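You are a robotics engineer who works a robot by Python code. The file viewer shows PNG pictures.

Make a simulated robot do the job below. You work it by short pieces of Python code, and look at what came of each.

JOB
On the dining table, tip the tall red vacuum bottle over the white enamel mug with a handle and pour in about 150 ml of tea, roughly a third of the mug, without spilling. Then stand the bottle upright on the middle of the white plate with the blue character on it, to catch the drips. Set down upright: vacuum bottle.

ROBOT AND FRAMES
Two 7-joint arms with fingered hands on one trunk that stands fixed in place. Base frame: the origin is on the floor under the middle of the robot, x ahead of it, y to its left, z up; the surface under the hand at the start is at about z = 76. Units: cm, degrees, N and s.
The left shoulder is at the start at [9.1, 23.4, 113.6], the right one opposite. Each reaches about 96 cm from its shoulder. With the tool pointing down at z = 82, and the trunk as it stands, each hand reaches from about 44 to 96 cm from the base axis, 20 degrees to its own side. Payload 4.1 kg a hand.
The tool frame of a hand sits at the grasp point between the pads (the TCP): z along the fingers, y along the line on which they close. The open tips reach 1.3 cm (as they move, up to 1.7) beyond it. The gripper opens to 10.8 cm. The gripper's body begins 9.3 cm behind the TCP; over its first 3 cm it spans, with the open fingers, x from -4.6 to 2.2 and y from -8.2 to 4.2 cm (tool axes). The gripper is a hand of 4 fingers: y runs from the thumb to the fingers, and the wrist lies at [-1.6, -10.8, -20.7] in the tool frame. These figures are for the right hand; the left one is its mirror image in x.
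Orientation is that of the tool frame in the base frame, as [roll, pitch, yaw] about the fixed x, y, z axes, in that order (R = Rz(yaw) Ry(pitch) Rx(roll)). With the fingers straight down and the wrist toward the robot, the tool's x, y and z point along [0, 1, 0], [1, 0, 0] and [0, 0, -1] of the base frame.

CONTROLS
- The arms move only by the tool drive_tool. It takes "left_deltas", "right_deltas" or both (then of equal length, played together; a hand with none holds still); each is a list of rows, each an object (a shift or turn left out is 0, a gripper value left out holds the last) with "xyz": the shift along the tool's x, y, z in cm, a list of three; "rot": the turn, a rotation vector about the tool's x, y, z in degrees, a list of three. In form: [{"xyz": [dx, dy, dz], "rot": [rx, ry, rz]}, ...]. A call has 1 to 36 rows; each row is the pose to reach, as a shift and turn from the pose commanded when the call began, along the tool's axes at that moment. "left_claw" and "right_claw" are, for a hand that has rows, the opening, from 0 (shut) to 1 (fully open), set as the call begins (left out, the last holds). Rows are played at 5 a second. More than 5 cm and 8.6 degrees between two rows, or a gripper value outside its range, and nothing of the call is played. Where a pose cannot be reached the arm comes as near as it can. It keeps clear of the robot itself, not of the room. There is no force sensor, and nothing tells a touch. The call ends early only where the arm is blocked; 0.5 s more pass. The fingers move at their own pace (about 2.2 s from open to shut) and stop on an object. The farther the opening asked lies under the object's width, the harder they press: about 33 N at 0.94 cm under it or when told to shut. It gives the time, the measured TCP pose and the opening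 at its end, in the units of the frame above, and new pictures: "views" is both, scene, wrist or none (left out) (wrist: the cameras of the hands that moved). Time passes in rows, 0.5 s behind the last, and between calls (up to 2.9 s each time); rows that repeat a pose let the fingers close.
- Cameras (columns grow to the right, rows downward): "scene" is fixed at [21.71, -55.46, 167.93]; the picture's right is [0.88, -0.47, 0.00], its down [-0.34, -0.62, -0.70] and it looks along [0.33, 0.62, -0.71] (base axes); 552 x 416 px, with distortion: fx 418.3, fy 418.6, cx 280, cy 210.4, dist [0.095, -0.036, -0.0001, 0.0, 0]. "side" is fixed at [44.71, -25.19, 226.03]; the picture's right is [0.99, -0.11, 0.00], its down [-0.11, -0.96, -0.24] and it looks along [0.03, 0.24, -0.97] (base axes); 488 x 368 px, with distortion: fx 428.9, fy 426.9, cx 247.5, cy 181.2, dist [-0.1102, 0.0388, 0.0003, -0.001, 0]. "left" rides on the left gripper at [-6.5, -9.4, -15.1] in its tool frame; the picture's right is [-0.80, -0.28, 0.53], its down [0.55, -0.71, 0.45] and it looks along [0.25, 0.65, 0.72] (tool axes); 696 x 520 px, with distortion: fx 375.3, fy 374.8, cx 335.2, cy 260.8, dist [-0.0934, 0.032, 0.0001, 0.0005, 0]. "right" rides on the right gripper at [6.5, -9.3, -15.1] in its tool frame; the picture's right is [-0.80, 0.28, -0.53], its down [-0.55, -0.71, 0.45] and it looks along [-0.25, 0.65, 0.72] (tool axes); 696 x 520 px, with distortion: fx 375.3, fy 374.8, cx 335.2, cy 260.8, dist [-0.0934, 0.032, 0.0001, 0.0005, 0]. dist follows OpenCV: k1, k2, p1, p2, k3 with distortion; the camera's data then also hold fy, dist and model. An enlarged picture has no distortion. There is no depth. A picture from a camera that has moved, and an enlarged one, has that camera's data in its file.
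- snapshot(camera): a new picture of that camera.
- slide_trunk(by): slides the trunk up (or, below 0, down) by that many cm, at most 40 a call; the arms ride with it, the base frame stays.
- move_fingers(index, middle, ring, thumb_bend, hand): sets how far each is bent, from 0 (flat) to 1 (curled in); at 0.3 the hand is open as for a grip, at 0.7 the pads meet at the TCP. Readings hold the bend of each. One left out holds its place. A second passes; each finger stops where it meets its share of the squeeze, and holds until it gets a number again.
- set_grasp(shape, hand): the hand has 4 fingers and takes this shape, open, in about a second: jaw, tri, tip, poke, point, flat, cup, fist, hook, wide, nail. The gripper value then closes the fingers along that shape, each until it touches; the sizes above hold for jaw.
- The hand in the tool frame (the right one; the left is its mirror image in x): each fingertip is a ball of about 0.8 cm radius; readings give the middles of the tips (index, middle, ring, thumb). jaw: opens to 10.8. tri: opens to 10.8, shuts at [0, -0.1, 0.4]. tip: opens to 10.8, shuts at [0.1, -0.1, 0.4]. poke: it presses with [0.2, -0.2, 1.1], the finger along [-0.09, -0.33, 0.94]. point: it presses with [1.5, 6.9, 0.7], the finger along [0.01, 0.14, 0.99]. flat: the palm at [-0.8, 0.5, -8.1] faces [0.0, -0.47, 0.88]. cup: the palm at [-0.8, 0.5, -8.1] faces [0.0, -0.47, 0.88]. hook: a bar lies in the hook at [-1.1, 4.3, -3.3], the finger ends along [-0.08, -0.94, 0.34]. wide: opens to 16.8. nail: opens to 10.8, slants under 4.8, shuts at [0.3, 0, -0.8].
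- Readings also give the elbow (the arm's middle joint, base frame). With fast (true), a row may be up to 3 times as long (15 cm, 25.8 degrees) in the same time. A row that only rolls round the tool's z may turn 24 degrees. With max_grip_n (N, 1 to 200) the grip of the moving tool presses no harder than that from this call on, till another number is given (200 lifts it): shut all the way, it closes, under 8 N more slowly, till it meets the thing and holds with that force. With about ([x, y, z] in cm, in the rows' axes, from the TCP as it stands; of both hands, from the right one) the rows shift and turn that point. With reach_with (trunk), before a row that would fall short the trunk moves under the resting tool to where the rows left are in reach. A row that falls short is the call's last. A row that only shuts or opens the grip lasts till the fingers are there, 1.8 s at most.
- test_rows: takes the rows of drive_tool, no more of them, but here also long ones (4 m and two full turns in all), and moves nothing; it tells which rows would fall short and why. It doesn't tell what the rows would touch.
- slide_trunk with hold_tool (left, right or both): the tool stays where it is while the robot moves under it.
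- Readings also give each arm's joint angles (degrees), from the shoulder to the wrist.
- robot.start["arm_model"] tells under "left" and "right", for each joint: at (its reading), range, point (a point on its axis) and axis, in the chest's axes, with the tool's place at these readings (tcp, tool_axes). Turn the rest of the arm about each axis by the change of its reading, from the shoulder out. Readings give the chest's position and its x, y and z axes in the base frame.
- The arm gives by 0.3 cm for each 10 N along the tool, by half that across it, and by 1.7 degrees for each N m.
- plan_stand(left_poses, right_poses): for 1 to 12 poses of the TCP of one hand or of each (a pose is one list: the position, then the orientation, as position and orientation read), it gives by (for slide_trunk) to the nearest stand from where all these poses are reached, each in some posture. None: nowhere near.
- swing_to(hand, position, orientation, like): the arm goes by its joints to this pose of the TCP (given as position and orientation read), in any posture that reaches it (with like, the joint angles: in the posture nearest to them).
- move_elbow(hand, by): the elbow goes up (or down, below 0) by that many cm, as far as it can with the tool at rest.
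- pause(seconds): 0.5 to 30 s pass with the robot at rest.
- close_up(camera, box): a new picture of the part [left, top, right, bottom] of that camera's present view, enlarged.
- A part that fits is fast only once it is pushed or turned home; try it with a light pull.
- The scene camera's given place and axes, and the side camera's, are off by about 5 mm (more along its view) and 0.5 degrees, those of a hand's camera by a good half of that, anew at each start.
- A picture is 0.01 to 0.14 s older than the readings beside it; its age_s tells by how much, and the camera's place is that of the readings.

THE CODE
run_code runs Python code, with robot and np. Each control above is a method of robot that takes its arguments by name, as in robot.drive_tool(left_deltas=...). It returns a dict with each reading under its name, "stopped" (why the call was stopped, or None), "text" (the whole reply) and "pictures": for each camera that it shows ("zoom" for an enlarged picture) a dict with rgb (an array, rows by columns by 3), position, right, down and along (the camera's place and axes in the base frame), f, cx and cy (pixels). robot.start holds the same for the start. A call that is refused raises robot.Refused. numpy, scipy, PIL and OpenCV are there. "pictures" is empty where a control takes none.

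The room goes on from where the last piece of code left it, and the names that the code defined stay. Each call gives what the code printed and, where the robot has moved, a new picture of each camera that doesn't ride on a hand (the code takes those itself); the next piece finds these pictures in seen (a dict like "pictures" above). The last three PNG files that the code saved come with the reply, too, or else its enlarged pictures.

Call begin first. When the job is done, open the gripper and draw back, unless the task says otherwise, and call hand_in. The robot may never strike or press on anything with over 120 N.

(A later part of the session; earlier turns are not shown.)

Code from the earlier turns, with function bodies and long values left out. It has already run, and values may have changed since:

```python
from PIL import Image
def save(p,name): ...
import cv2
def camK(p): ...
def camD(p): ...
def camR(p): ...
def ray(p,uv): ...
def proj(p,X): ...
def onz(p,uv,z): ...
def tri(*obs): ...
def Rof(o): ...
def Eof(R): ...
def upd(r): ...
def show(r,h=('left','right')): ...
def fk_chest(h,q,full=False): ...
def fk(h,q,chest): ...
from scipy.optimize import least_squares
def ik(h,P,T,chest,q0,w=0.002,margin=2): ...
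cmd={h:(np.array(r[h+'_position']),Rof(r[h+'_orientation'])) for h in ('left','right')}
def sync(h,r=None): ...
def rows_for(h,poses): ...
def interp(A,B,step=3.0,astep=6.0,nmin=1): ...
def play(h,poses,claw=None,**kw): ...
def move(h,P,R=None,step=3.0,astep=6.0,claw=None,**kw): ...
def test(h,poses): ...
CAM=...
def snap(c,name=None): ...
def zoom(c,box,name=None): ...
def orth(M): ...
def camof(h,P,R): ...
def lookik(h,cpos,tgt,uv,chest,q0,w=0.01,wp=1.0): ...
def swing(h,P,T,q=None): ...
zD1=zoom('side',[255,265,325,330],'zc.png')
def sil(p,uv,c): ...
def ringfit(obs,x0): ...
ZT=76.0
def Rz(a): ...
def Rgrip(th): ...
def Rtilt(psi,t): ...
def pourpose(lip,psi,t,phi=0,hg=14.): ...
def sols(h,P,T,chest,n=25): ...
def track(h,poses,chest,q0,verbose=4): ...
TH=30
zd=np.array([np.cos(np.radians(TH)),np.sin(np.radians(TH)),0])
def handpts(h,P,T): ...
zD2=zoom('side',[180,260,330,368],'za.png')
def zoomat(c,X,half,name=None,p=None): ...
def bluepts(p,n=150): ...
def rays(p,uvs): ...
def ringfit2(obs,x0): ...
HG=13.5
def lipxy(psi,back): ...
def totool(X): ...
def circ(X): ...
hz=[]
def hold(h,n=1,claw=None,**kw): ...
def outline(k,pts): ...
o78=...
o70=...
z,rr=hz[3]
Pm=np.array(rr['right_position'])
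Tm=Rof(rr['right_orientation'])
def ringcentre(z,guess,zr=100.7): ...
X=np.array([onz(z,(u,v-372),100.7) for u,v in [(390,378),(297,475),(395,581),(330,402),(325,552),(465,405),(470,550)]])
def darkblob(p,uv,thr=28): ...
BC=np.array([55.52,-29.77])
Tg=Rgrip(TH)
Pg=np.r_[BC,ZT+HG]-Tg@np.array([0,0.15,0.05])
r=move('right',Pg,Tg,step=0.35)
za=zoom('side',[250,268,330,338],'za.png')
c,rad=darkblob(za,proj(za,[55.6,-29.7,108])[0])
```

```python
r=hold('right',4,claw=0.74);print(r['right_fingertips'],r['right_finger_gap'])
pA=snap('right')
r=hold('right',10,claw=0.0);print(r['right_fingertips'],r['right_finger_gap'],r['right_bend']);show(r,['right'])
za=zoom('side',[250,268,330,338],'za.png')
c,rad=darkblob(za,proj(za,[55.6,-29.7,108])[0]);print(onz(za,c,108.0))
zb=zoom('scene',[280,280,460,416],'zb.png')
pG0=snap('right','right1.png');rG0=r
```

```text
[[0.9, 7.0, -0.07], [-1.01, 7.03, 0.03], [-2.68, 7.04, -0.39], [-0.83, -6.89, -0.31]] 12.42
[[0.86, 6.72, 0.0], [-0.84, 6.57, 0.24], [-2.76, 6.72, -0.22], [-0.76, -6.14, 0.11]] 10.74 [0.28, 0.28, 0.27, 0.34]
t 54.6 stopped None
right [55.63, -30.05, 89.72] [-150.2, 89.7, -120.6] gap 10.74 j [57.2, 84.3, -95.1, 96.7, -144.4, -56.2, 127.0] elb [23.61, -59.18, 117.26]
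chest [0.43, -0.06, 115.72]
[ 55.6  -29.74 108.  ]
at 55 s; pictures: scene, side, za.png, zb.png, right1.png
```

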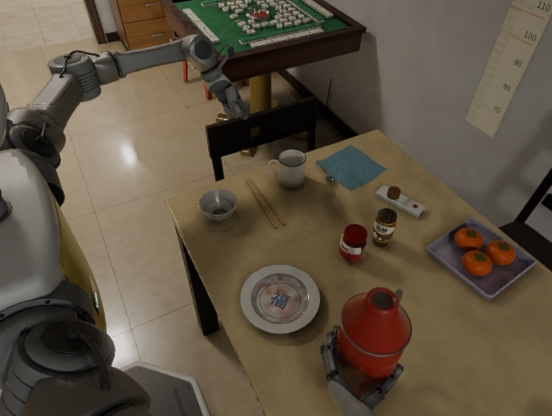

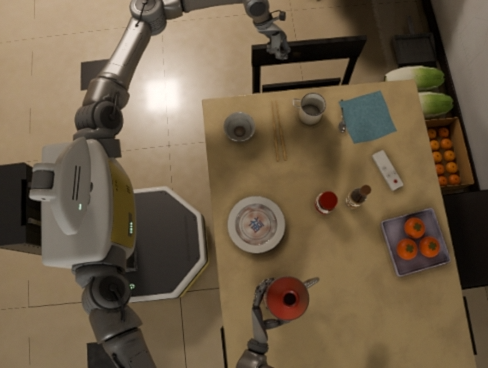

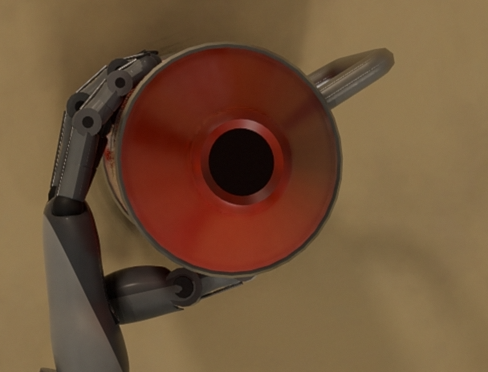

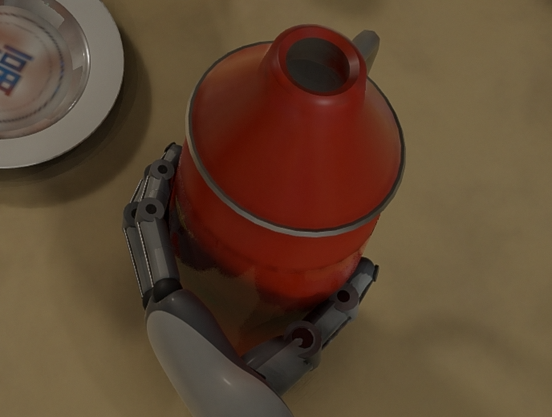

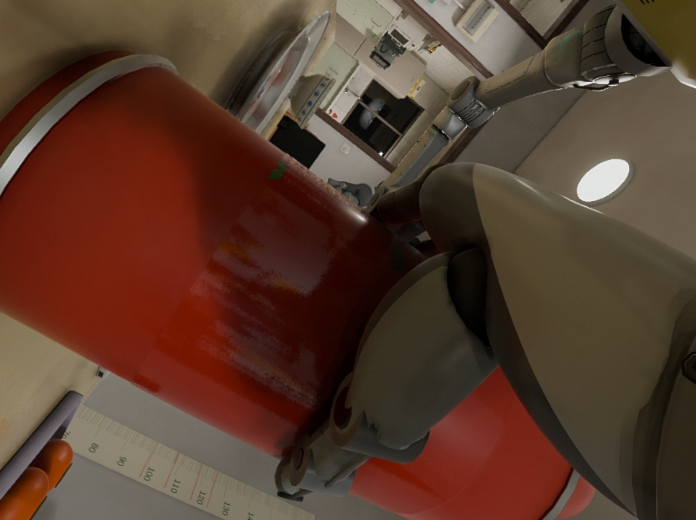

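```python
r=move('right',Pg+[0,0,2.0],Tg,step=0.4);show(r,['right']);print(r['right_fingertips'],r['right_finger_gap'])
pG1=snap('right')
r=upd(robot.pause(seconds=2));show(r,['right']);print(r['right_fingertips'],r['right_finger_gap'])
pG2=snap('right','right1.png')
def blend(a,b,name):
    A=np.asarray(a['rgb']).astype(float).mean(2);B=np.asarray(b['rgb']).astype(float).mean(2)
    Image.fromarray(np.clip(np.dstack([A,B,B])*2,0,255).astype('uint8')).save(name)
blend(pG0,pG2,'zb.png')
za=zoom('side',[250,268,330,338],'za.png')
c,rad=darkblob(za,proj(za,[55.6,-29.7,110])[0]);print(onz(za,c,110.0))
```

```text
t 56.1 stopped None
right [55.58, -30.0, 91.66] [-125.3, 89.7, -95.3] gap 10.75 j [59.2, 86.4, -95.1, 98.8, -144.9, -55.4, 128.9] elb [22.84, -59.62, 118.67]
chest [0.49, -0.01, 115.83]
[[1.03, 6.7, -0.04], [-0.85, 6.78, 0.22], [-2.58, 6.74, -0.14], [-0.72, -6.0, 0.08]] 10.75
t 58.1 stopped None
right [55.57, -30.0, 91.64] [-125.3, 89.7, -95.3] gap 10.71 j [59.2, 86.3, -95.1, 98.7, -144.9, -55.4, 128.9] elb [23.12, -59.25, 118.84]
chest [0.48, -0.01, 115.83]
[[1.03, 6.7, -0.04], [-0.85, 6.78, 0.22], [-2.58, 6.74, -0.14], [-0.72, -6.0, 0.08]] 10.71
[ 55.56 -30.83 110.  ]
at 58 s; pictures: scene, side, right1.png, zb.png, za.png
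```

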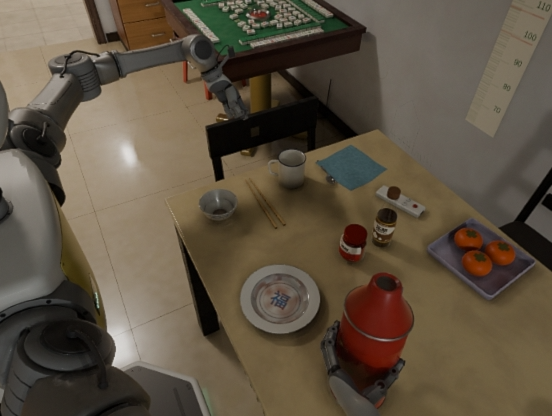

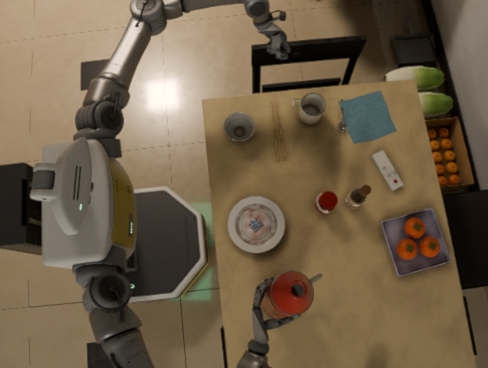

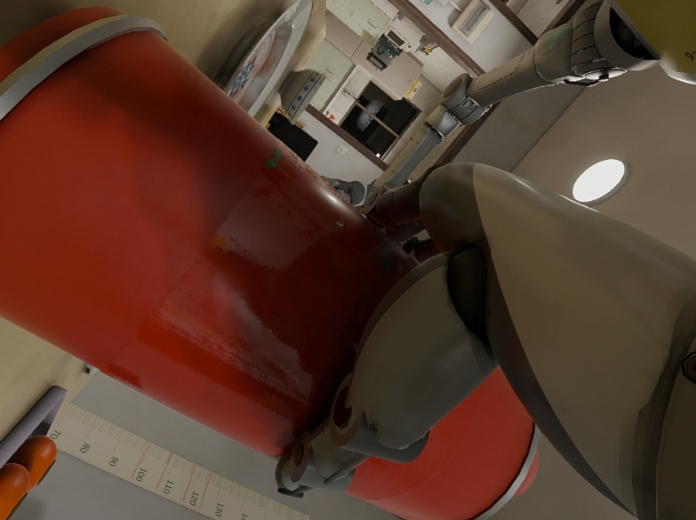

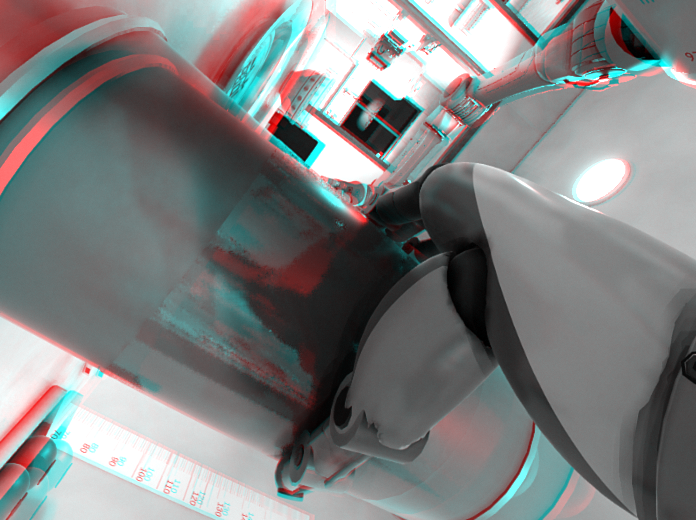

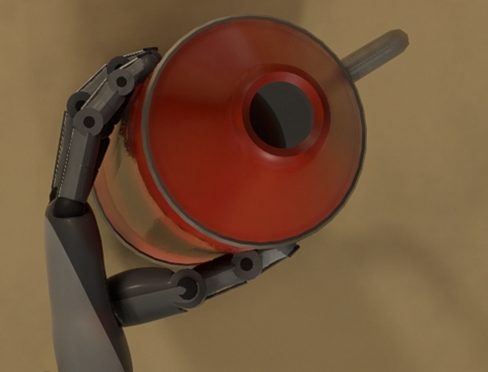

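```python
Pm=np.array(r['right_position']);Tm=Rof(r['right_orientation'])
for n,u,zz in (('ringPIP',(88,122),94.2),('ringDIP',(121,82),94.2),('ringtip',(150,60),94.2),('idxPIP',(78,104),90.7),('mcp',(68,207),94.2),('tMCP',(186,289),92.4),('tIP',(246,264),92.4),('ttip',(290,245),92.4)):
    X=(onz(za,u,zz)-Pm)@Tm;print(n,X,np.hypot(X[1]-0.3,X[2]))
zb=zoom('scene',[310,260,440,416],'zb.png')
print(onz(za,(281,117),109.5),onz(za,(256,131),101.7))
pl=snap('left','left1.png')
```

```text
ringPIP [-2.57  6.14 -4.82] 7.569190473944387
ringDIP [-2.58  6.81 -1.91] 6.784035580554413
ringtip [-2.59  6.81  0.22] 6.5092205247141575
idxPIP [ 0.92  7.25 -4.61] 8.341090024253143
mcp [-2.55  3.02 -8.59] 9.006814359032571
tMCP [-0.72 -4.78 -5.81] 7.719936776795339
tIP [-0.73 -5.75 -2.16] 6.425433202492858
ttip [-0.73 -6.44  0.55] 6.758607247230672
[ 57.82 -27.71 109.5 ] [ 57.23 -28.46 101.7 ]
at 58 s; pictures: zb.png, left1.png
```

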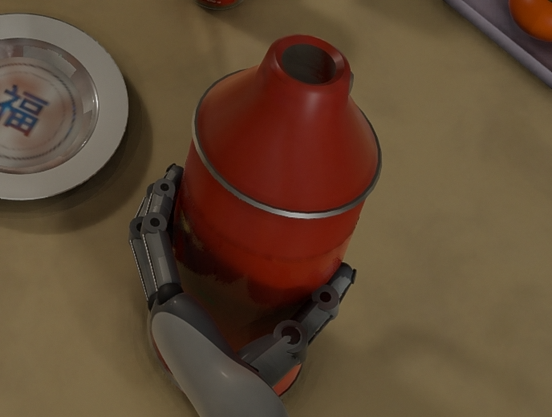

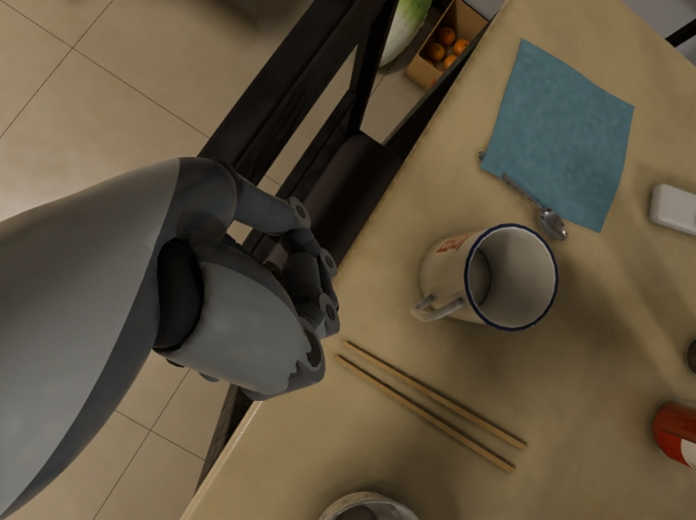

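```python
def redmask(p):
    im=np.asarray(p['rgb']).astype(float);im=cv2.GaussianBlur(im,(0,0),0.8)
    return (im[...,0]-im[...,1])/(im[...,0]+im[...,1]+6)
Image.fromarray(np.clip(np.hstack([redmask(pG0),redmask(pG2)])*400,0,255).astype('uint8')).save('zb.png')
r=move('right',Pg+[0,0,0.0],Tg,step=0.25);show(r,['right']);print(r['right_fingertips'],r['right_finger_gap'])
pG3=snap('right','right1.png')
za=zoom('side',[250,268,330,338],'za.png')
```

```text
!! stop None 1.7132358131751328 1.2041593060955016 clock: 60.2
left_position: [63.52, 47.48, 94.72]
left_orientation: [-133.5, 24.3, 158.7]
left_finger_gap: 0.01
left_shape: fist
left_bend: [0.76, 1.0, 1.0, 0.97]
left_fingertips: [[-0.79, 1.11, -1.78], [1.1, -0.81, -6.22], [2.71, -1.14, -6.77], [-0.93, 2.03, -3.15]]
left_joint angles: [39.5, 78.0, -35.6, 68.0, -76.4, 72.5, -120.6]
left_elbow: [23.34, 59.03, 112.54]
right_position: [55.34, -30.11, 91.19]
right_orientation: [-47.3, 88.8, -17.2]
right_finger_gap: 10.79
right_shape: wide
right_bend: [0.29, 0.28, 0.28, 0.34]
right_fingertips: [[0.58, 6.56, 0.04], [-1.23, 6.72, 0.14], [-2.85, 6.63, 
t 60.2 stopped None
right [55.34, -30.11, 91.19] [-47.3, 88.8, -17.2] gap 10.79 j [58.1, 85.3, -94.9, 97.4, -144.9, -56.3, 127.3] elb [23.11, -59.14, 118.21]
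chest [0.07, -0.02, 115.81]
[[0.58, 6.56, 0.04], [-1.23, 6.72, 0.14], [-2.85, 6.63, -0.19], [-0.75, -6.1, 0.22]] 10.79
at 60 s; pictures: scene, side, zb.png, right1.png, za.png
```

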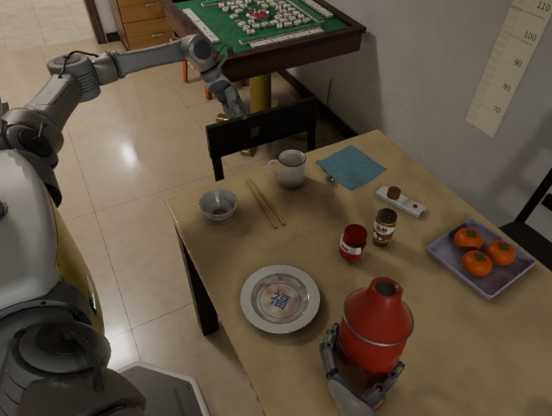

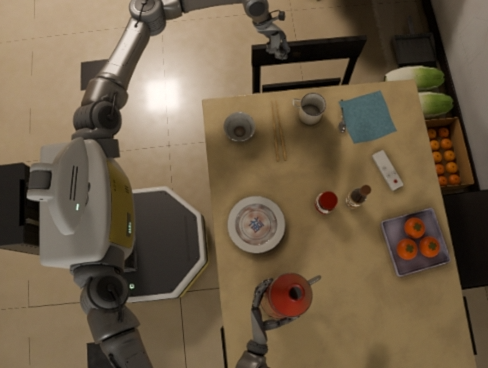

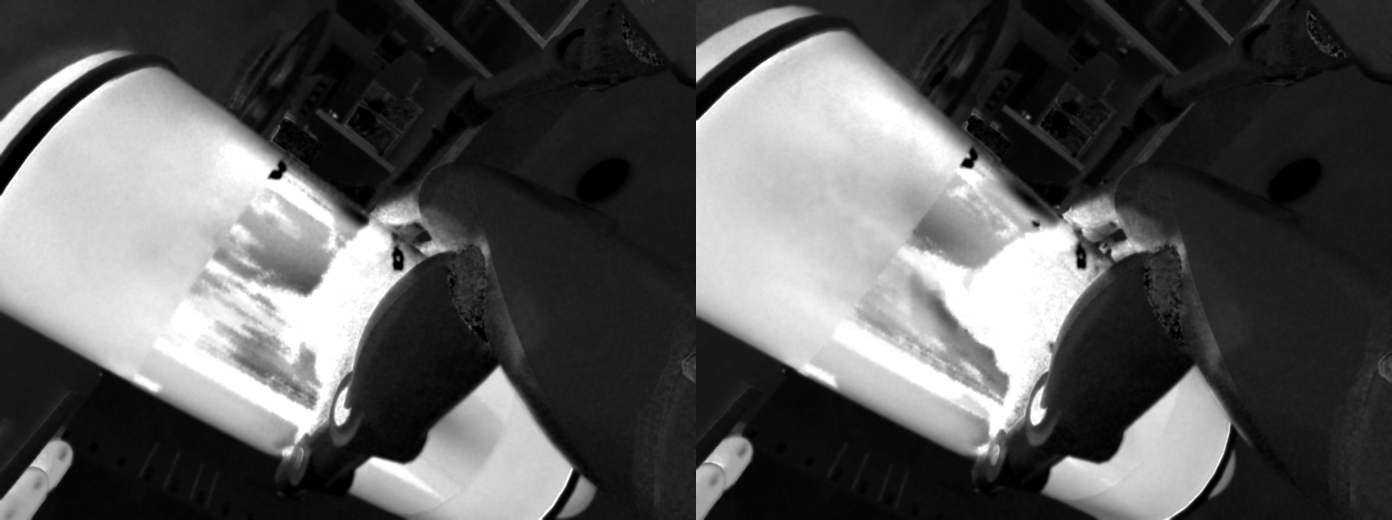

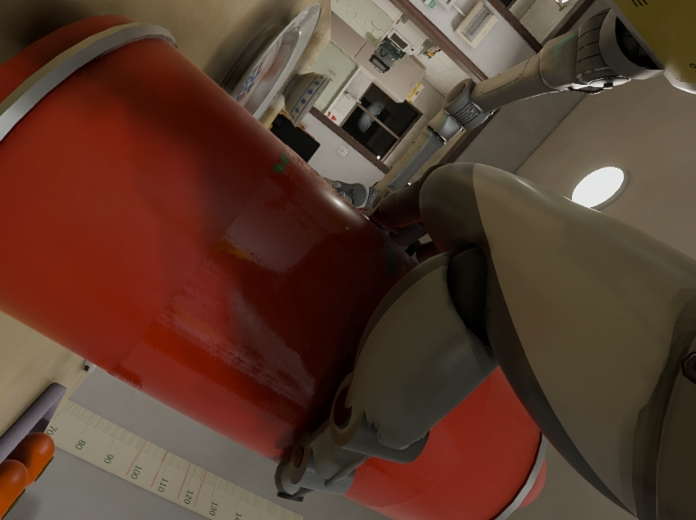

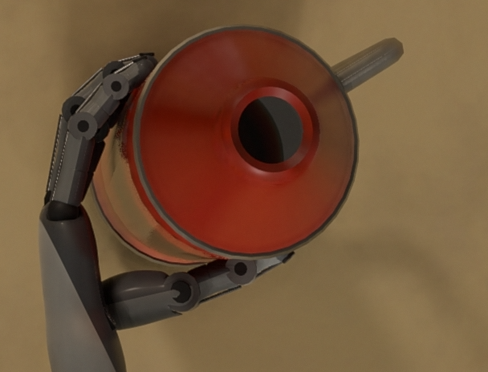

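```python
r=move('right',Pg+[0,0,1.6],Tg,step=0.5);show(r,['right'])
za=zoom('side',[250,268,330,338],'za.png')
r=move('right',Pg+[0,0,1.0]-1.4*zd,Tg,step=0.25);show(r,['right']);print(r['right_fingertips'])
zb=zoom('side',[250,268,330,338],'zb.png')
pG4=snap('right','right1.png')
```

```text
t 61.5 stopped None
right [55.62, -30.07, 91.31] [-98.9, 89.5, -69.0] gap 10.79 j [58.9, 86.3, -95.0, 98.7, -144.9, -55.3, 128.4] elb [23.03, -59.31, 118.74]
chest [0.51, -0.1, 115.76]
t 63.4 stopped None
right [54.4, -30.71, 90.91] [-28.0, 89.3, 1.9] gap 10.79 j [57.3, 86.9, -95.1, 98.7, -144.7, -57.1, 126.9] elb [22.58, -59.2, 118.5]
chest [0.5, -0.11, 115.79]
[[0.84, 6.67, 0.15], [-1.0, 6.74, 0.2], [-2.73, 6.73, -0.23], [-0.68, -6.14, 0.06]]
at 63 s; pictures: scene, side, za.png, zb.png, right1.png
```

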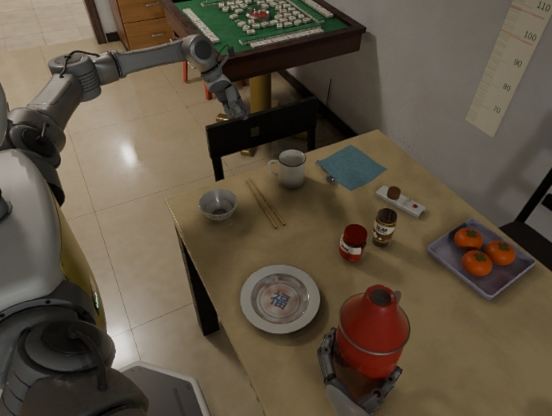

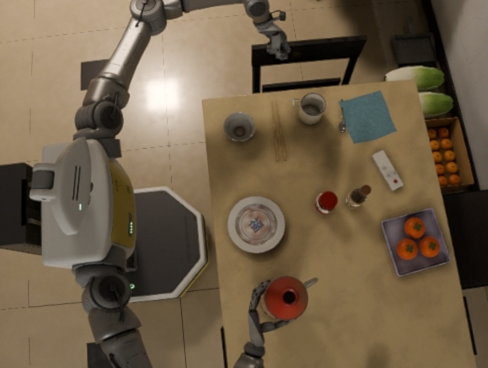

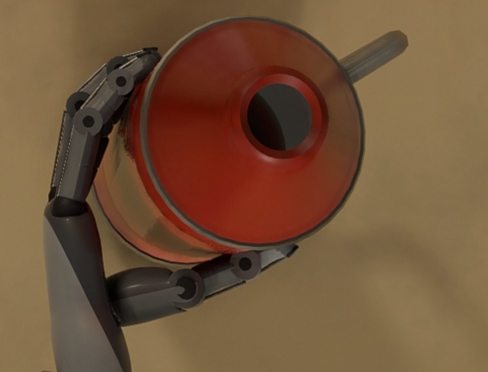

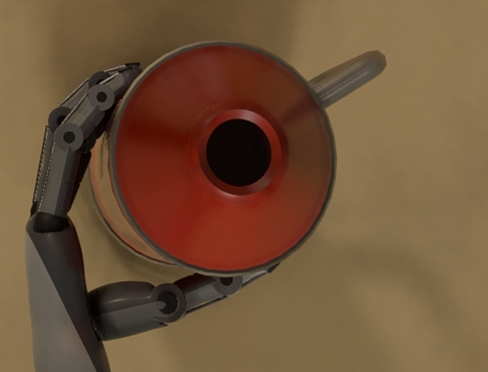

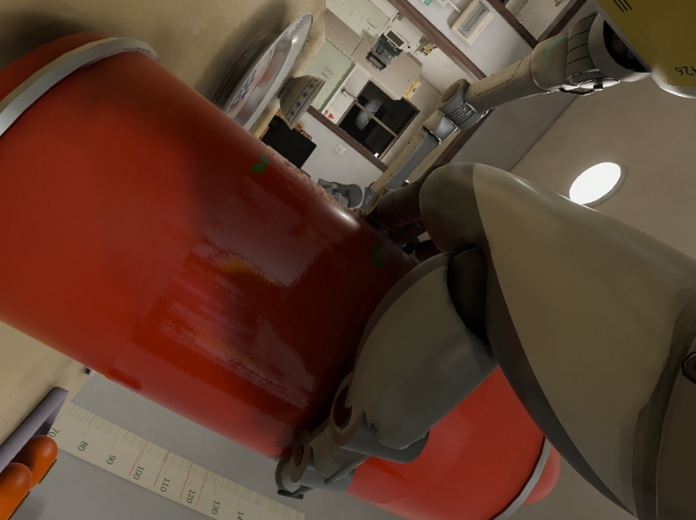

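```python
def topfit(p,guess,zm=108.2,zr=100.8):
    # mouth hole centre and shoulder centre from the top camera
    rm=redmask(p);im=np.asarray(p['rgb']).astype(float)
    uv=proj(p,[guess[0],guess[1],zm])[0]
    s=p['f']/120.
    m=(rm>0.2)&(im[...,0]>45)
    def radial(c,r0,r1,inside):
        pts=[]
        for a in np.radians(np.arange(0,360,6)):
            rr=np.arange(r0*s,r1*s,0.25);u=c[0]+rr*np.cos(a);v=c[1]+rr*np.sin(a)
            ok=(u>=0)&(v>=0)&(u<m.shape[1]-1)&(v<m.shape[0]-1)
            if not ok.all(): continue
            val=m[v.round().astype(int),u.round().astype(int)]
            k=np.nonzero(val!=inside)[0]
            if len(k) and k[0]>0: pts.append((u[k[0]],v[k[0]]))
        pts=np.array(pts)
        def f(x): return np.hypot(pts[:,0]-x[0],pts[:,1]-x[1])-x[2]
        x=least_squares(f,[*pts.mean(0),(r0+r1)/2*s],loss='cauchy',f_scale=0.7).x
        return x
    x1=radial(uv,0.3,3.2,False);x1=radial(x1[:2],0.8,2.6,False)
    x2=radial(x1[:2]+[-.7*s,0],4,8,True);x2=radial(x2[:2],4.6,6.6,True)
    A=onz(p,x1[:2],zm);B=onz(p,x2[:2],zr)
    return A,B,np.degrees((A-B)[:2]/(zm-zr)),x1[2]/s,x2[2]/s
print(topfit(hz[0][0],BC));print(topfit(za,[57.5,-28]));print(topfit(zb,[55.5,-29.3]))
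az=np.array([np.cos(np.radians(44)),np.sin(np.radians(44)),0])
r=move('right',cmd['right'][0]-0.8*az+[0,0,-0.15],Tg,step=0.2);show(r,['right']);print(cmd['right'][0])
za=zoom('side',[245,268,325,338],'za.png');print(topfit(za,[54,-30.5]))
```

```text
(array([ 55.56, -29.75, 108.2 ]), array([ 55.71, -29.86, 100.8 ]), array([-1.16,  0.82]), np.float64(1.8066073839330035), np.float64(6.150527826977682))
(array([ 57.85, -27.71, 108.2 ]), array([ 57.37, -28.48, 100.8 ]), array([3.73, 5.93]), np.float64(1.781339852635527), np.float64(6.138026375135099))
(array([ 55.52, -29.25, 108.2 ]), array([ 55.37, -29.67, 100.8 ]), array([1.11, 3.24]), np.float64(1.8086912148441476), np.float64(6.090086477013444))
t 64.9 stopped None
right [53.93, -31.23, 90.73] [5.8, 89.4, 35.7] gap 10.71 j [56.6, 87.2, -95.2, 98.7, -144.6, -58.1, 126.5] elb [22.07, -59.68, 118.43]
chest [0.55, -0.1, 115.79]
[ 53.76 -31.18  90.35]
(array([ 54.47, -30.19, 108.2 ]), array([ 54.51, -30.49, 100.8 ]), array([-0.3 ,  2.33]), np.float64(1.824665302112072), np.float64(6.100842114989971))
at 65 s; pictures: scene, side, za.png
```

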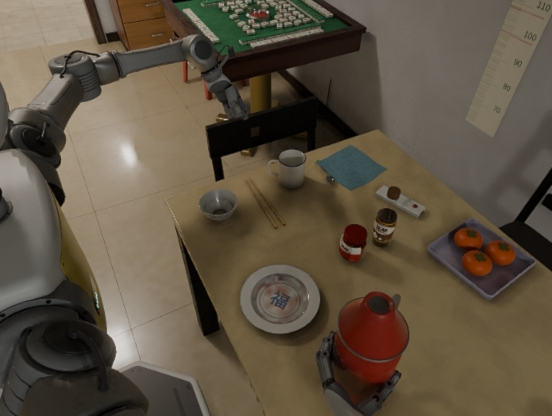

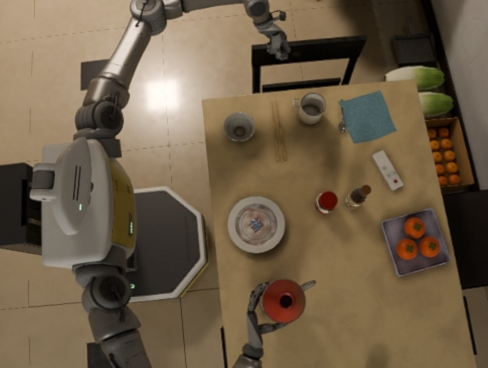

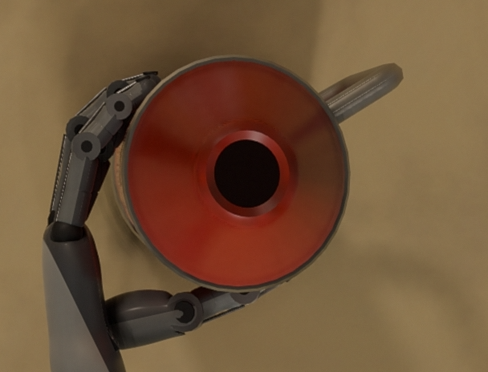

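```python
r=move('right',cmd['right'][0]-0.3*np.array([0.5,0.87,0])+[0,0,0.15],Tg,step=0.2)
r=hold('right',5,claw=0.72);print(r['right_fingertips'])
r=hold('right',6,claw=0.84);print(r['right_fingertips']);show(r,['right'])
za=zoom('side',[245,268,325,338],'za.png');A,B,tl,_,_=topfit(za,[54,-30.5]);print(A,B,tl)
TH=48;Tg=Rgrip(TH);zd=Tg[:,2]
BC=A[:2]+[-0.04,-0.02];HG=14.3
Pg=np.r_[BC,ZT+HG]-Tg@np.array([0,-0.6,0.25])
psi,phi=65,3
way=[(Pg,Tg),(np.r_[BC,97],Tg),(np.array([53,-15,99.]),Rgrip(10)),(np.array([62,8,100.]),Rgrip(psi-90+phi))]
way+=[pourpose(np.r_[lipxy(psi,1.5),L],psi,t,phi,HG) for t,L in ((40,104),(60,97),(80,90),(90,88),(95,88),(100,88))]
print(test('right',way))
```

```text
[[0.83, 6.78, 0.0], [-1.06, 6.91, 0.09], [-2.8, 6.86, -0.35], [-0.82, -6.72, -0.2]]
[[0.84, 7.77, -0.66], [-1.01, 7.82, -0.73], [-2.84, 7.9, -0.96], [-0.99, -7.89, -0.66]]
t 69.9 stopped None
right [53.51, -31.42, 90.52] [-137.7, 89.7, -107.7] gap 14.19 j [56.9, 87.6, -95.6, 98.7, -145.4, -57.9, 127.3] elb [21.56, -59.64, 118.93]
chest [0.42, 0.05, 115.86]
[ 54.29 -30.91 108.2 ] [ 54.38 -31.   100.8 ] [-0.75  0.66]
every row is in reach
right fingertips at the last pose, as now bent (base frame): [[64.9, 16.6, 85.7], [65.7, 18.2, 85.4], [66.1, 19.9, 85.0], [67.7, 20.3, 100.8]]
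at 70 s; pictures: scene, side, za.png
```

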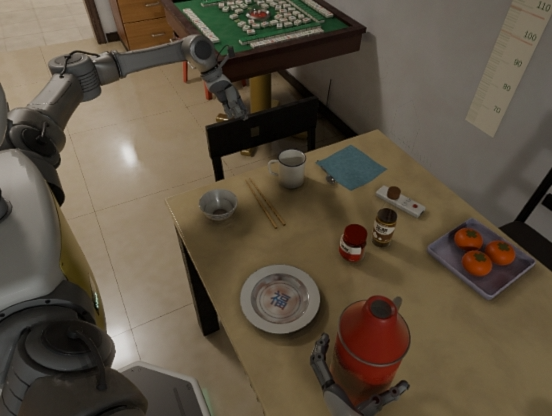

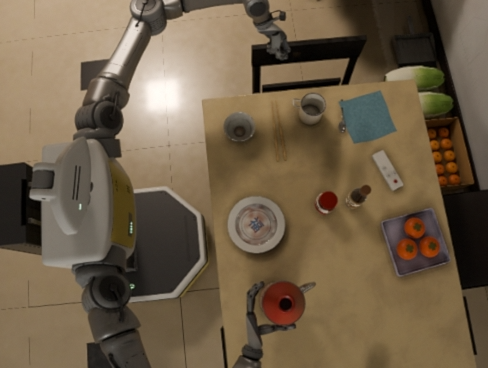

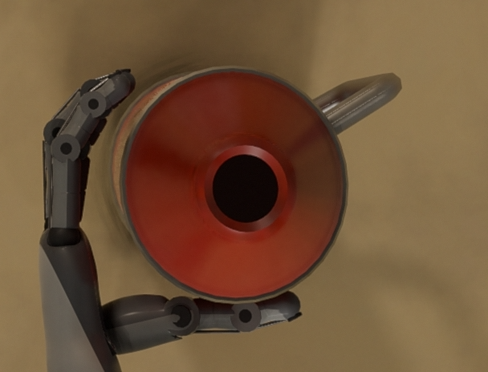

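```python
r=move('right',np.r_[BC,ZT+HG]-Tg@np.array([0,0,0.5]),Tg,step=0.3,astep=2)
r=move('right',Pg,Tg,step=0.2);show(r,['right'])
Pm=np.array(r['right_position']);Tm=Rof(r['right_orientation'])
za=zoom('side',[245,272,325,342],'za.png');A,B,tl,_,_=topfit(za,BC);print(A,B,tl,(np.r_[A[:2],90]-Pm)@Tm)
r=hold('right',4,claw=0.77);print(r['right_fingertips'])
r=hold('right',10,claw=0.0);print(r['right_fingertips'],r['right_finger_gap'],r['right_bend']);show(r,['right'])
Pm=np.array(r['right_position']);Tm=Rof(r['right_orientation'])
zb=zoom('side',[245,272,325,342],'zb.png');A,B,tl,_,_=topfit(zb,BC);print(A,B,tl,(np.r_[A[:2],90]-Pm)@Tm)
pG0=snap('right','right1.png');rG0=r
```

```text
t 73.9 stopped None
right [53.66, -30.7, 90.28] [-157.0, 89.5, -109.0] gap 14.19 j [65.3, 81.6, -101.1, 88.1, -157.6, -73.5, 138.0] elb [26.06, -57.82, 118.07]
chest [0.37, 0.05, 115.25]
[ 54.29 -30.91 108.2 ] [ 54.33 -30.94 100.8 ] [-0.35  0.29] [ 0.28 -0.6   0.27]
[[0.84, 7.17, -0.33], [-1.03, 7.24, -0.23], [-2.79, 7.22, -0.58], [-0.82, -7.13, -0.31]]
[[0.95, 6.31, 0.35], [-1.02, 5.73, 0.47], [-2.78, 5.8, -0.02], [-0.86, -7.11, -0.18]] 10.69 [0.29, 0.33, 0.33, 0.31]
t 80.9 stopped None
right [53.48, -30.92, 90.36] [-176.9, 89.4, -129.2] gap 10.69 j [65.3, 81.9, -101.2, 88.2, -157.5, -73.5, 138.3] elb [25.93, -57.95, 118.17]
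chest [0.34, 0.0, 115.25]
[ 54.53 -30.68 108.2 ] [ 54.59 -30.82 100.8 ] [-0.44  1.07] [ 0.35 -0.62  0.89]
at 81 s; pictures: scene, side, za.png, zb.png, right1.png
```

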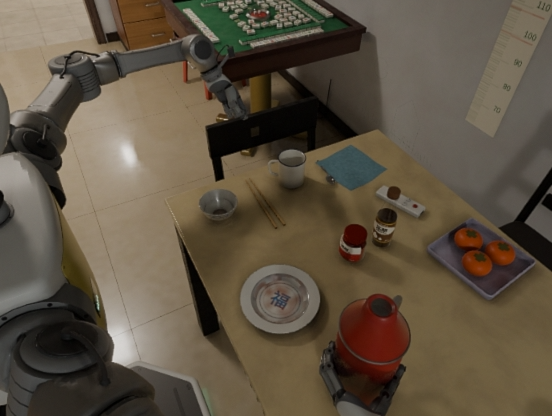

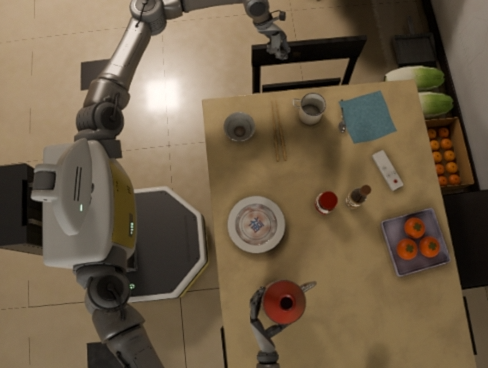

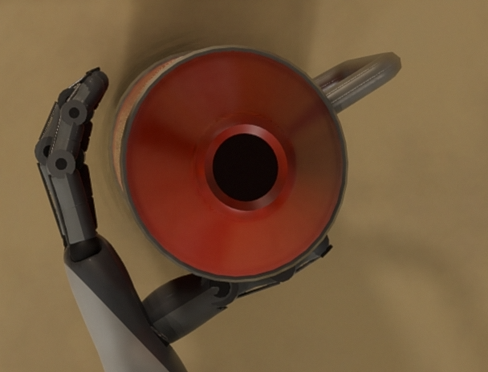

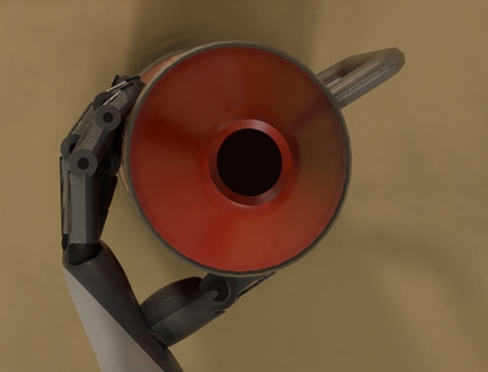

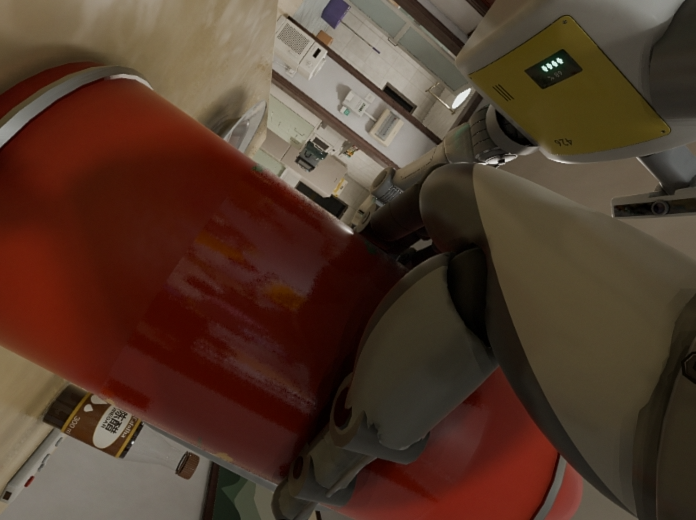

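```python
r=upd(robot.pause(seconds=1.5));print(r['right_fingertips'],r['right_finger_gap'],r['right_bend']);show(r,['right'])
za=zoom('scene',[305,335,375,405],'za.png')
zb=zoom('right',[320,170,460,290],'zb.png')
zc=zoom('side',[245,280,285,320],'zc.png')
```

```text
[[0.95, 6.31, 0.35], [-1.02, 5.73, 0.47], [-2.64, 5.82, -0.01], [-0.86, -7.11, -0.18]] 10.7 [0.29, 0.33, 0.33, 0.31]
t 82.4 stopped None
right [53.49, -30.92, 90.37] [-176.3, 89.5, -128.6] gap 10.7 j [65.3, 81.8, -101.1, 88.1, -157.5, -73.7, 138.2] elb [25.93, -57.81, 118.03]
chest [0.45, -0.17, 115.19]
at 82 s; pictures: scene, side, za.png, zb.png, zc.png
```

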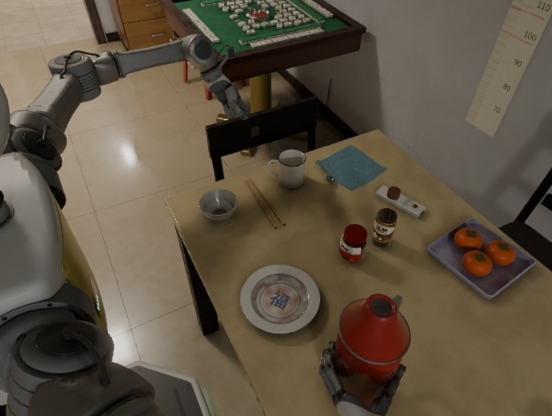

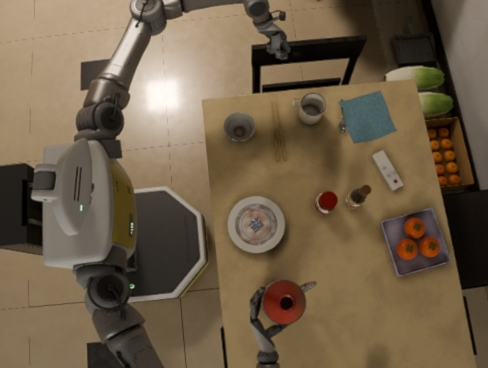

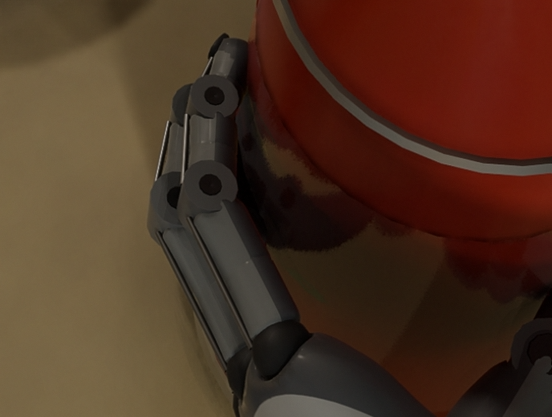

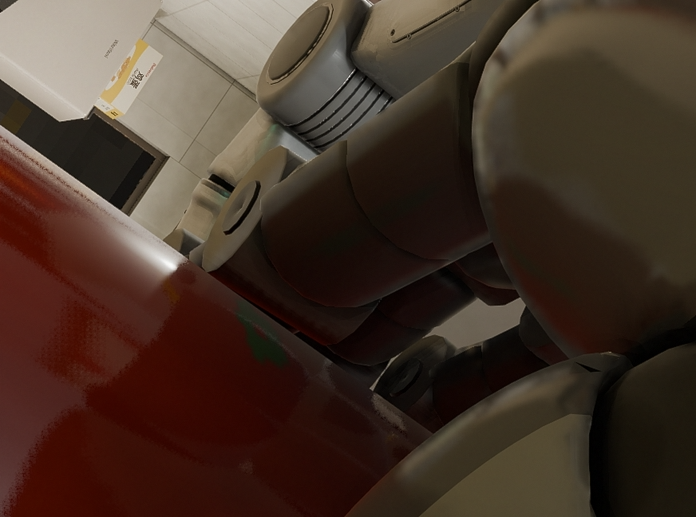

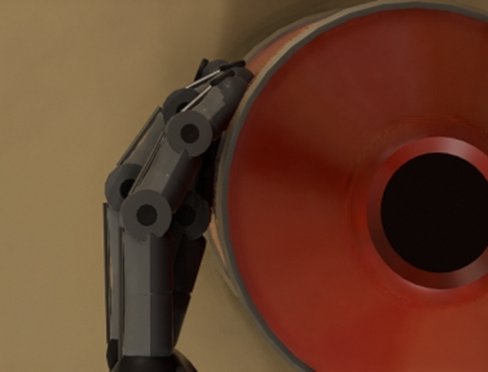

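```python
for dz in (0.5,1.0,1.5,2.0):
    r=move('right',Pg+[0,0,dz],Tg,step=0.25)
    Pm=np.array(r['right_position']);Tm=Rof(r['right_orientation'])
    z=zoom('side',[245,268,325,338],'za.png');A,B,tl,_,_=topfit(z,A,108.2+dz*.7,100.8+dz*.7)
    print(dz,Pm,r['right_orientation'],A,tl,(np.r_[A[:2],90]-Pm)@Tm,r['right_fingertips'])
    if np.linalg.norm(tl)>5: break
pG1=snap('right','right1.png');blend(pG0,pG1,'zb.png')
```

```text
0.5 [ 53.68 -30.87  90.5 ] [175.0, 89.4, -137.2] [ 54.62 -30.36 108.55] [-0.29  1.72] [ 0.49 -0.36  1.02] [[0.94, 6.29, 0.26], [-0.89, 5.76, 0.47], [-2.64, 5.82, -0.01], [-0.87, -7.03, -0.12]]
1.0 [ 53.6  -30.74  91.4 ] [-146.6, 89.6, -98.7] [ 54.69 -29.94 108.9 ] [-0.04  2.15] [ 1.39 -0.27  1.33] [[0.94, 6.29, 0.26], [-0.89, 5.76, 0.47], [-2.65, 5.93, 0.12], [-0.87, -7.03, -0.12]]
1.5 [ 53.58 -30.68  91.92] [-146.6, 89.6, -98.7] [ 54.76 -29.95 109.25] [-0.    1.88] [ 1.91 -0.38  1.35] [[0.86, 6.29, 0.33], [-0.89, 5.76, 0.47], [-2.7, 5.93, 0.18], [-0.87, -7.03, -0.12]]
2.0 [ 53.7  -30.72  92.31] [-146.6, 89.6, -98.7] [ 54.88 -29.95 109.6 ] [0.33 1.85] [ 2.3  -0.35  1.37] [[0.86, 6.29, 0.33], [-0.89, 5.76, 0.47], [-2.7, 5.93, 0.18], [-0.87, -7.03, -0.12]]
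at 87 s; pictures: scene, side, za.png, right1.png, zb.png
```

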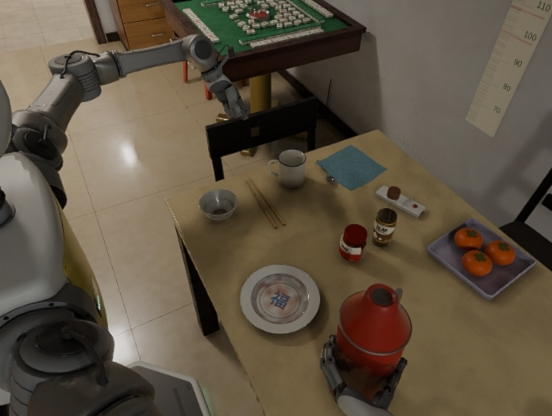

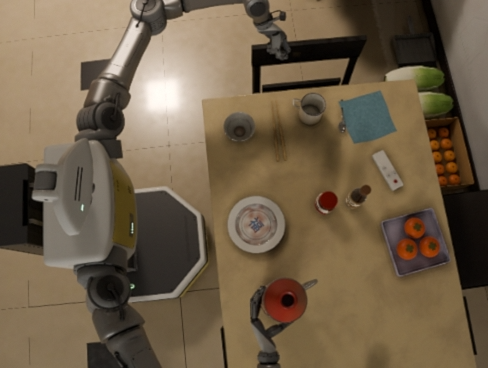

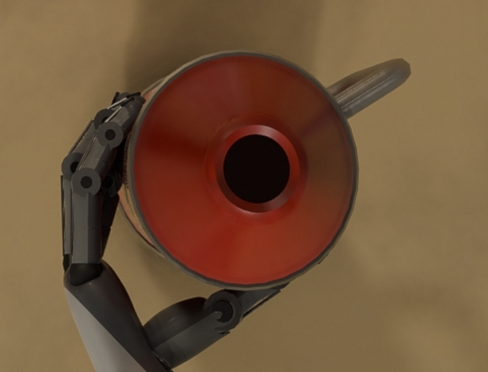

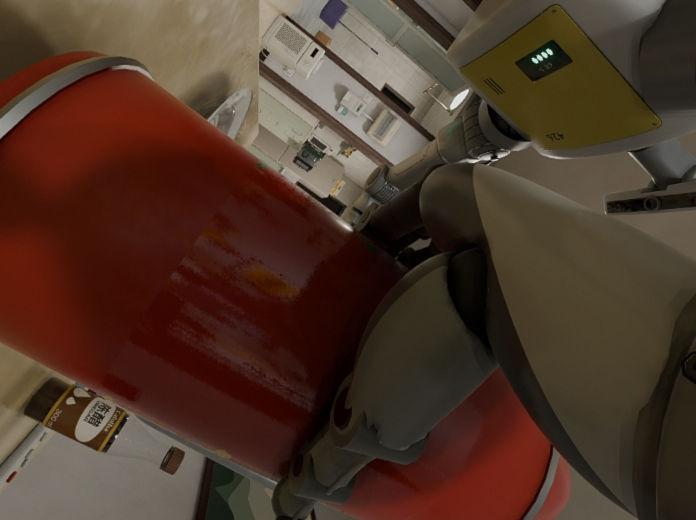

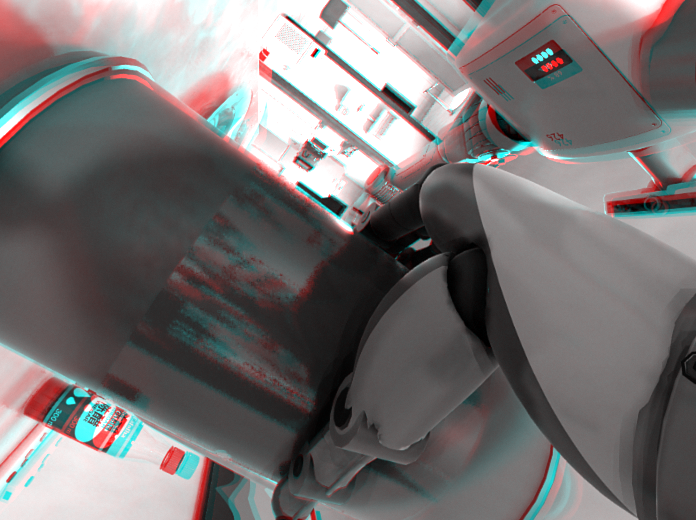

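```python
from scipy.ndimage import map_coordinates
def toolcam(p):
    c,M=CAM['right'];q=dict(p);q['position']=c;q['right'],q['down'],q['along']=M;return q
def axis_of(x):
    a=np.array([-1,np.radians(x[3]),np.radians(x[4])]);return a/np.linalg.norm(a)
BM=dict(R=6.05,hb=1.55,Rb=6.05,hs=24.3,Rs=6.05)
def curves(x,pc,BM):
    b=np.array(x[:3]);a=axis_of(x);o=pc['position'];v=o-b;v-=a*(v@a);d=np.linalg.norm(v);e1=v/d;e2=np.cross(a,e1)
    al=np.arccos(BM['R']/d);out=[]
    for sg,hs in ((1,np.linspace(3,14,14)),(-1,np.linspace(3,14,14))):
        out.append(np.array([b+a*h+BM['R']*(np.cos(al)*e1+sg*np.sin(al)*e2) for h in hs]))
    an=np.linspace(-al*.9,al*.9,30)
    out.append(np.array([b+a*BM['hb']+BM['Rb']*(np.cos(t)*e1+np.sin(t)*e2) for t in an]))
    out.append(np.array([b+a*BM['hs']+BM['Rs']*(np.cos(t)*e1+np.sin(t)*e2) for t in an]))
    return [proj(pc,c) for c in out],proj(pc,[b+a*12+BM['R']*e1])[0]
def inhand(p,x0,name=None,free=None):
    pc=toolcam(p);rm=redmask(p);x=np.array(x0,float)
    for W in (28,10,6):
        cs,mid=curves(x,pc,BM);obs=[]
        for k,c in enumerate(cs):
            tn=np.gradient(c,axis=0);n=np.c_[tn[:,1],-tn[:,0]];n/=np.linalg.norm(n,axis=1)[:,None];n*=np.sign(((c-mid)*n).sum(1))[:,None]
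            for i,(u,nn) in enumerate(zip(c,n)):
                if not(4<u[0]<690 and 4<u[1]<515): continue
                if k<2 and u[0]>(335 if u[1]<300 else 265): continue
                if k==3 and u[1]<455: continue
                s=np.arange(-W,W+.1,.5);pts=u+s[:,None]*nn;val=map_coordinates(rm,[pts[:,1],pts[:,0]],order=1,mode='nearest')
                thr=0.5*(np.percentile(val,85)+val.min())
                if val.max()-val.min()<0.15 or val[0]<thr: continue
                j=np.nonzero(val<thr)[0][0];obs.append((k,i,u+nn*(s[j]-.25),nn))
        def f(y):
            cs,_=curves(y,pc,BM);return np.array([(cs[k][i]-u)@nn for k,i,u,nn in obs])
        s=least_squares(f,x,loss='soft_l1',f_scale=1.0);x=s.x
    if name:
        im=np.asarray(p['rgb']).astype('uint8').copy()
        for c in curves(x,pc,BM)[0]:
            for u in c: cv2.circle(im,(int(round(u[0])),int(round(u[1]))),1,(0,255,0),-1)
        for k,i,u,nn in obs: cv2.circle(im,(int(round(u[0])),int(round(u[1]))),1,(0,200,255),-1)
        Image.fromarray(im).save(name)
    a=axis_of(x)
    return x,dict(n=np.bincount([o[0] for o in obs],minlength=4),rms=round(float(np.sqrt((s.fun**2).mean())),2),grip=x[:3]+a*14.5,mouth=x[:3]+a*32.3)
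print('first grasp, upright',inhand(pA,[13.7,0.2,0.1,0,0],'za.png'))
print('first lift',inhand(pG2,[14,0.2,-2,0,8]))
print('second grasp',inhand(pG0,[14.3,-0.6,0.5,0,0]))
print('lifted',inhand(pG1,[14.3,-0.6,0.5,0,0],'zb.png'))
```

```text
first grasp, upright (array([13.89,  0.24,  0.57, -1.21, -2.61]), {'n': array([13,  9, 18,  5]), 'rms': 0.8, 'grip': array([-0.59, -0.06, -0.09]), 'mouth': array([-18.37,  -0.44,  -0.9 ])})
first lift (array([15.05, -0.11, -1.01,  0.89,  6.13]), {'n': array([13,  6, 15,  8]), 'rms': 0.57, 'grip': array([0.63, 0.11, 0.53]), 'mouth': array([-17.07,   0.38,   2.43])})
second grasp (array([14.68, -0.41,  1.53, -1.33, -3.51]), {'n': array([13, 10, 14,  5]), 'rms': 1.25, 'grip': array([ 0.21, -0.74,  0.64]), 'mouth': array([-17.55,  -1.16,  -0.45])})
lifted (array([14.84, -0.39,  1.01, -1.07, -1.29]), {'n': array([13, 10, 14,  5]), 'rms': 1.26, 'grip': array([ 0.34, -0.66,  0.69]), 'mouth': array([-17.45,  -1.  ,   0.29])})
at 87 s; pictures: za.png, zb.png
```

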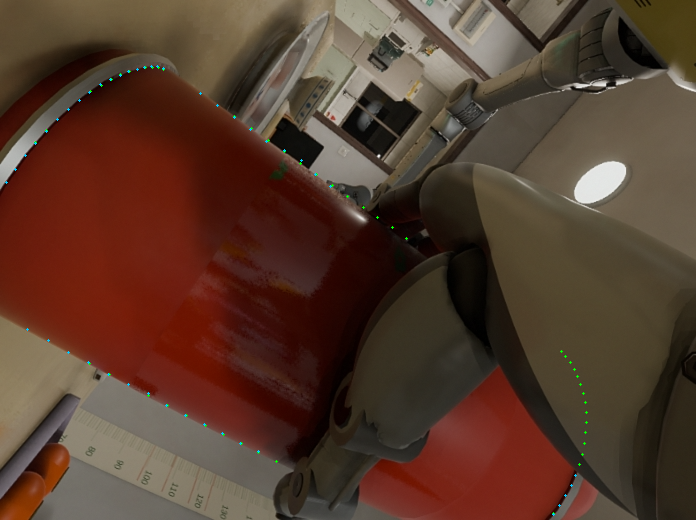

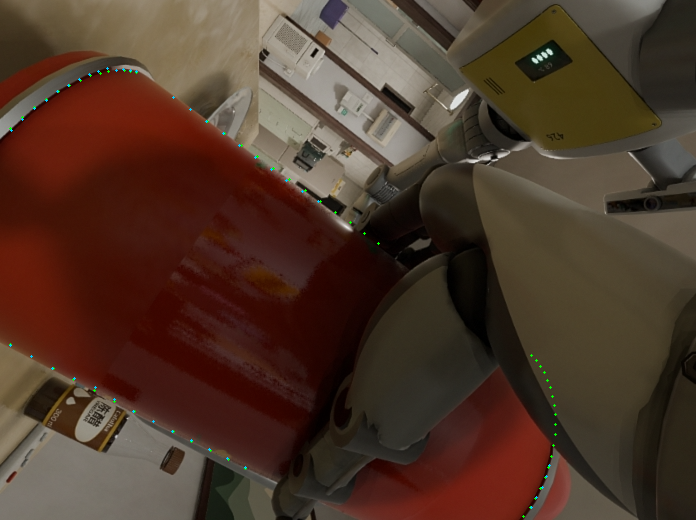

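```python
xh,info=inhand(pG1,[14.84,-0.39,1.01,-1.07,-1.29]);xh0=xh.copy()
def chk(name=None):
    global xh
    p=snap('right');xh,info=inhand(p,xh,name);print('inhand',xh,'d',xh-xh0,'mouth',info['mouth'],info['rms'],info['n']);return p
r=move('right',np.r_[Pg[:2],94],Tg,step=0.6);chk()
r=upd(robot.pause(seconds=4));chk()
def mouthpos(r):
    return np.array(r['right_position'])+Rof(r['right_orientation'])@np.array([-17.8,-0.35,1.35])
def bright(p,g=0.5,k=1.0):
    return (255*np.clip(k*np.asarray(p['rgb'])/255.,0,1)**g).astype('uint8')
views=[]
r=move('right',np.r_[Pg[:2],97],Tg,step=0.8)
for P,th in (([53,-20,97],30),([54,-12,97],15),([55,-6,97],5)):
    r=move('right',np.array(P,float),Rgrip(th),step=1.0,astep=2.5);chk()
    z=zoomat('side',mouthpos(r),14);views.append((z,r))
show(r,['right'])
Image.fromarray(np.hstack([bright(z,0.6,1.5) for z,_ in views])).save('za.png')
```

```text
inhand [14.84 -0.4   0.97 -1.13 -1.06] d [ 0.01  0.   -0.03 -0.15  0.23] mouth [-17.45  -1.04   0.37] 1.24 [13 10 14  5]
inhand [14.84 -0.43  1.04 -0.97 -1.34] d [ 0.02 -0.02  0.04  0.01 -0.05] mouth [-17.44  -0.98   0.28] 1.23 [13 10 14  6]
inhand [14.82 -0.42  0.97 -1.08 -0.9 ] d [-0.01 -0.01 -0.04 -0.1   0.39] mouth [-17.47  -1.03   0.46] 0.84 [13  9 14  6]
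inhand [14.81 -0.51  0.76 -0.74 -0.06] d [-0.02 -0.1  -0.24  0.24  1.22] mouth [-17.49  -0.92   0.73] 0.91 [13 10 14  6]
inhand [14.81 -0.54  0.68 -0.62  0.34] d [-0.02 -0.13 -0.32  0.36  1.63] mouth [-17.49  -0.89   0.88] 1.15 [13 10 14  6]
t 100.5 stopped None
right [54.84, -5.67, 96.93] [-158.1, 89.6, -153.0] gap 10.44 j [51.0, 58.5, -87.7, 130.1, -52.2, -47.9, 22.4] elb [32.52, -51.14, 104.25]
chest [0.57, -0.05, 115.02]
at 101 s; pictures: scene, side, za.png
```

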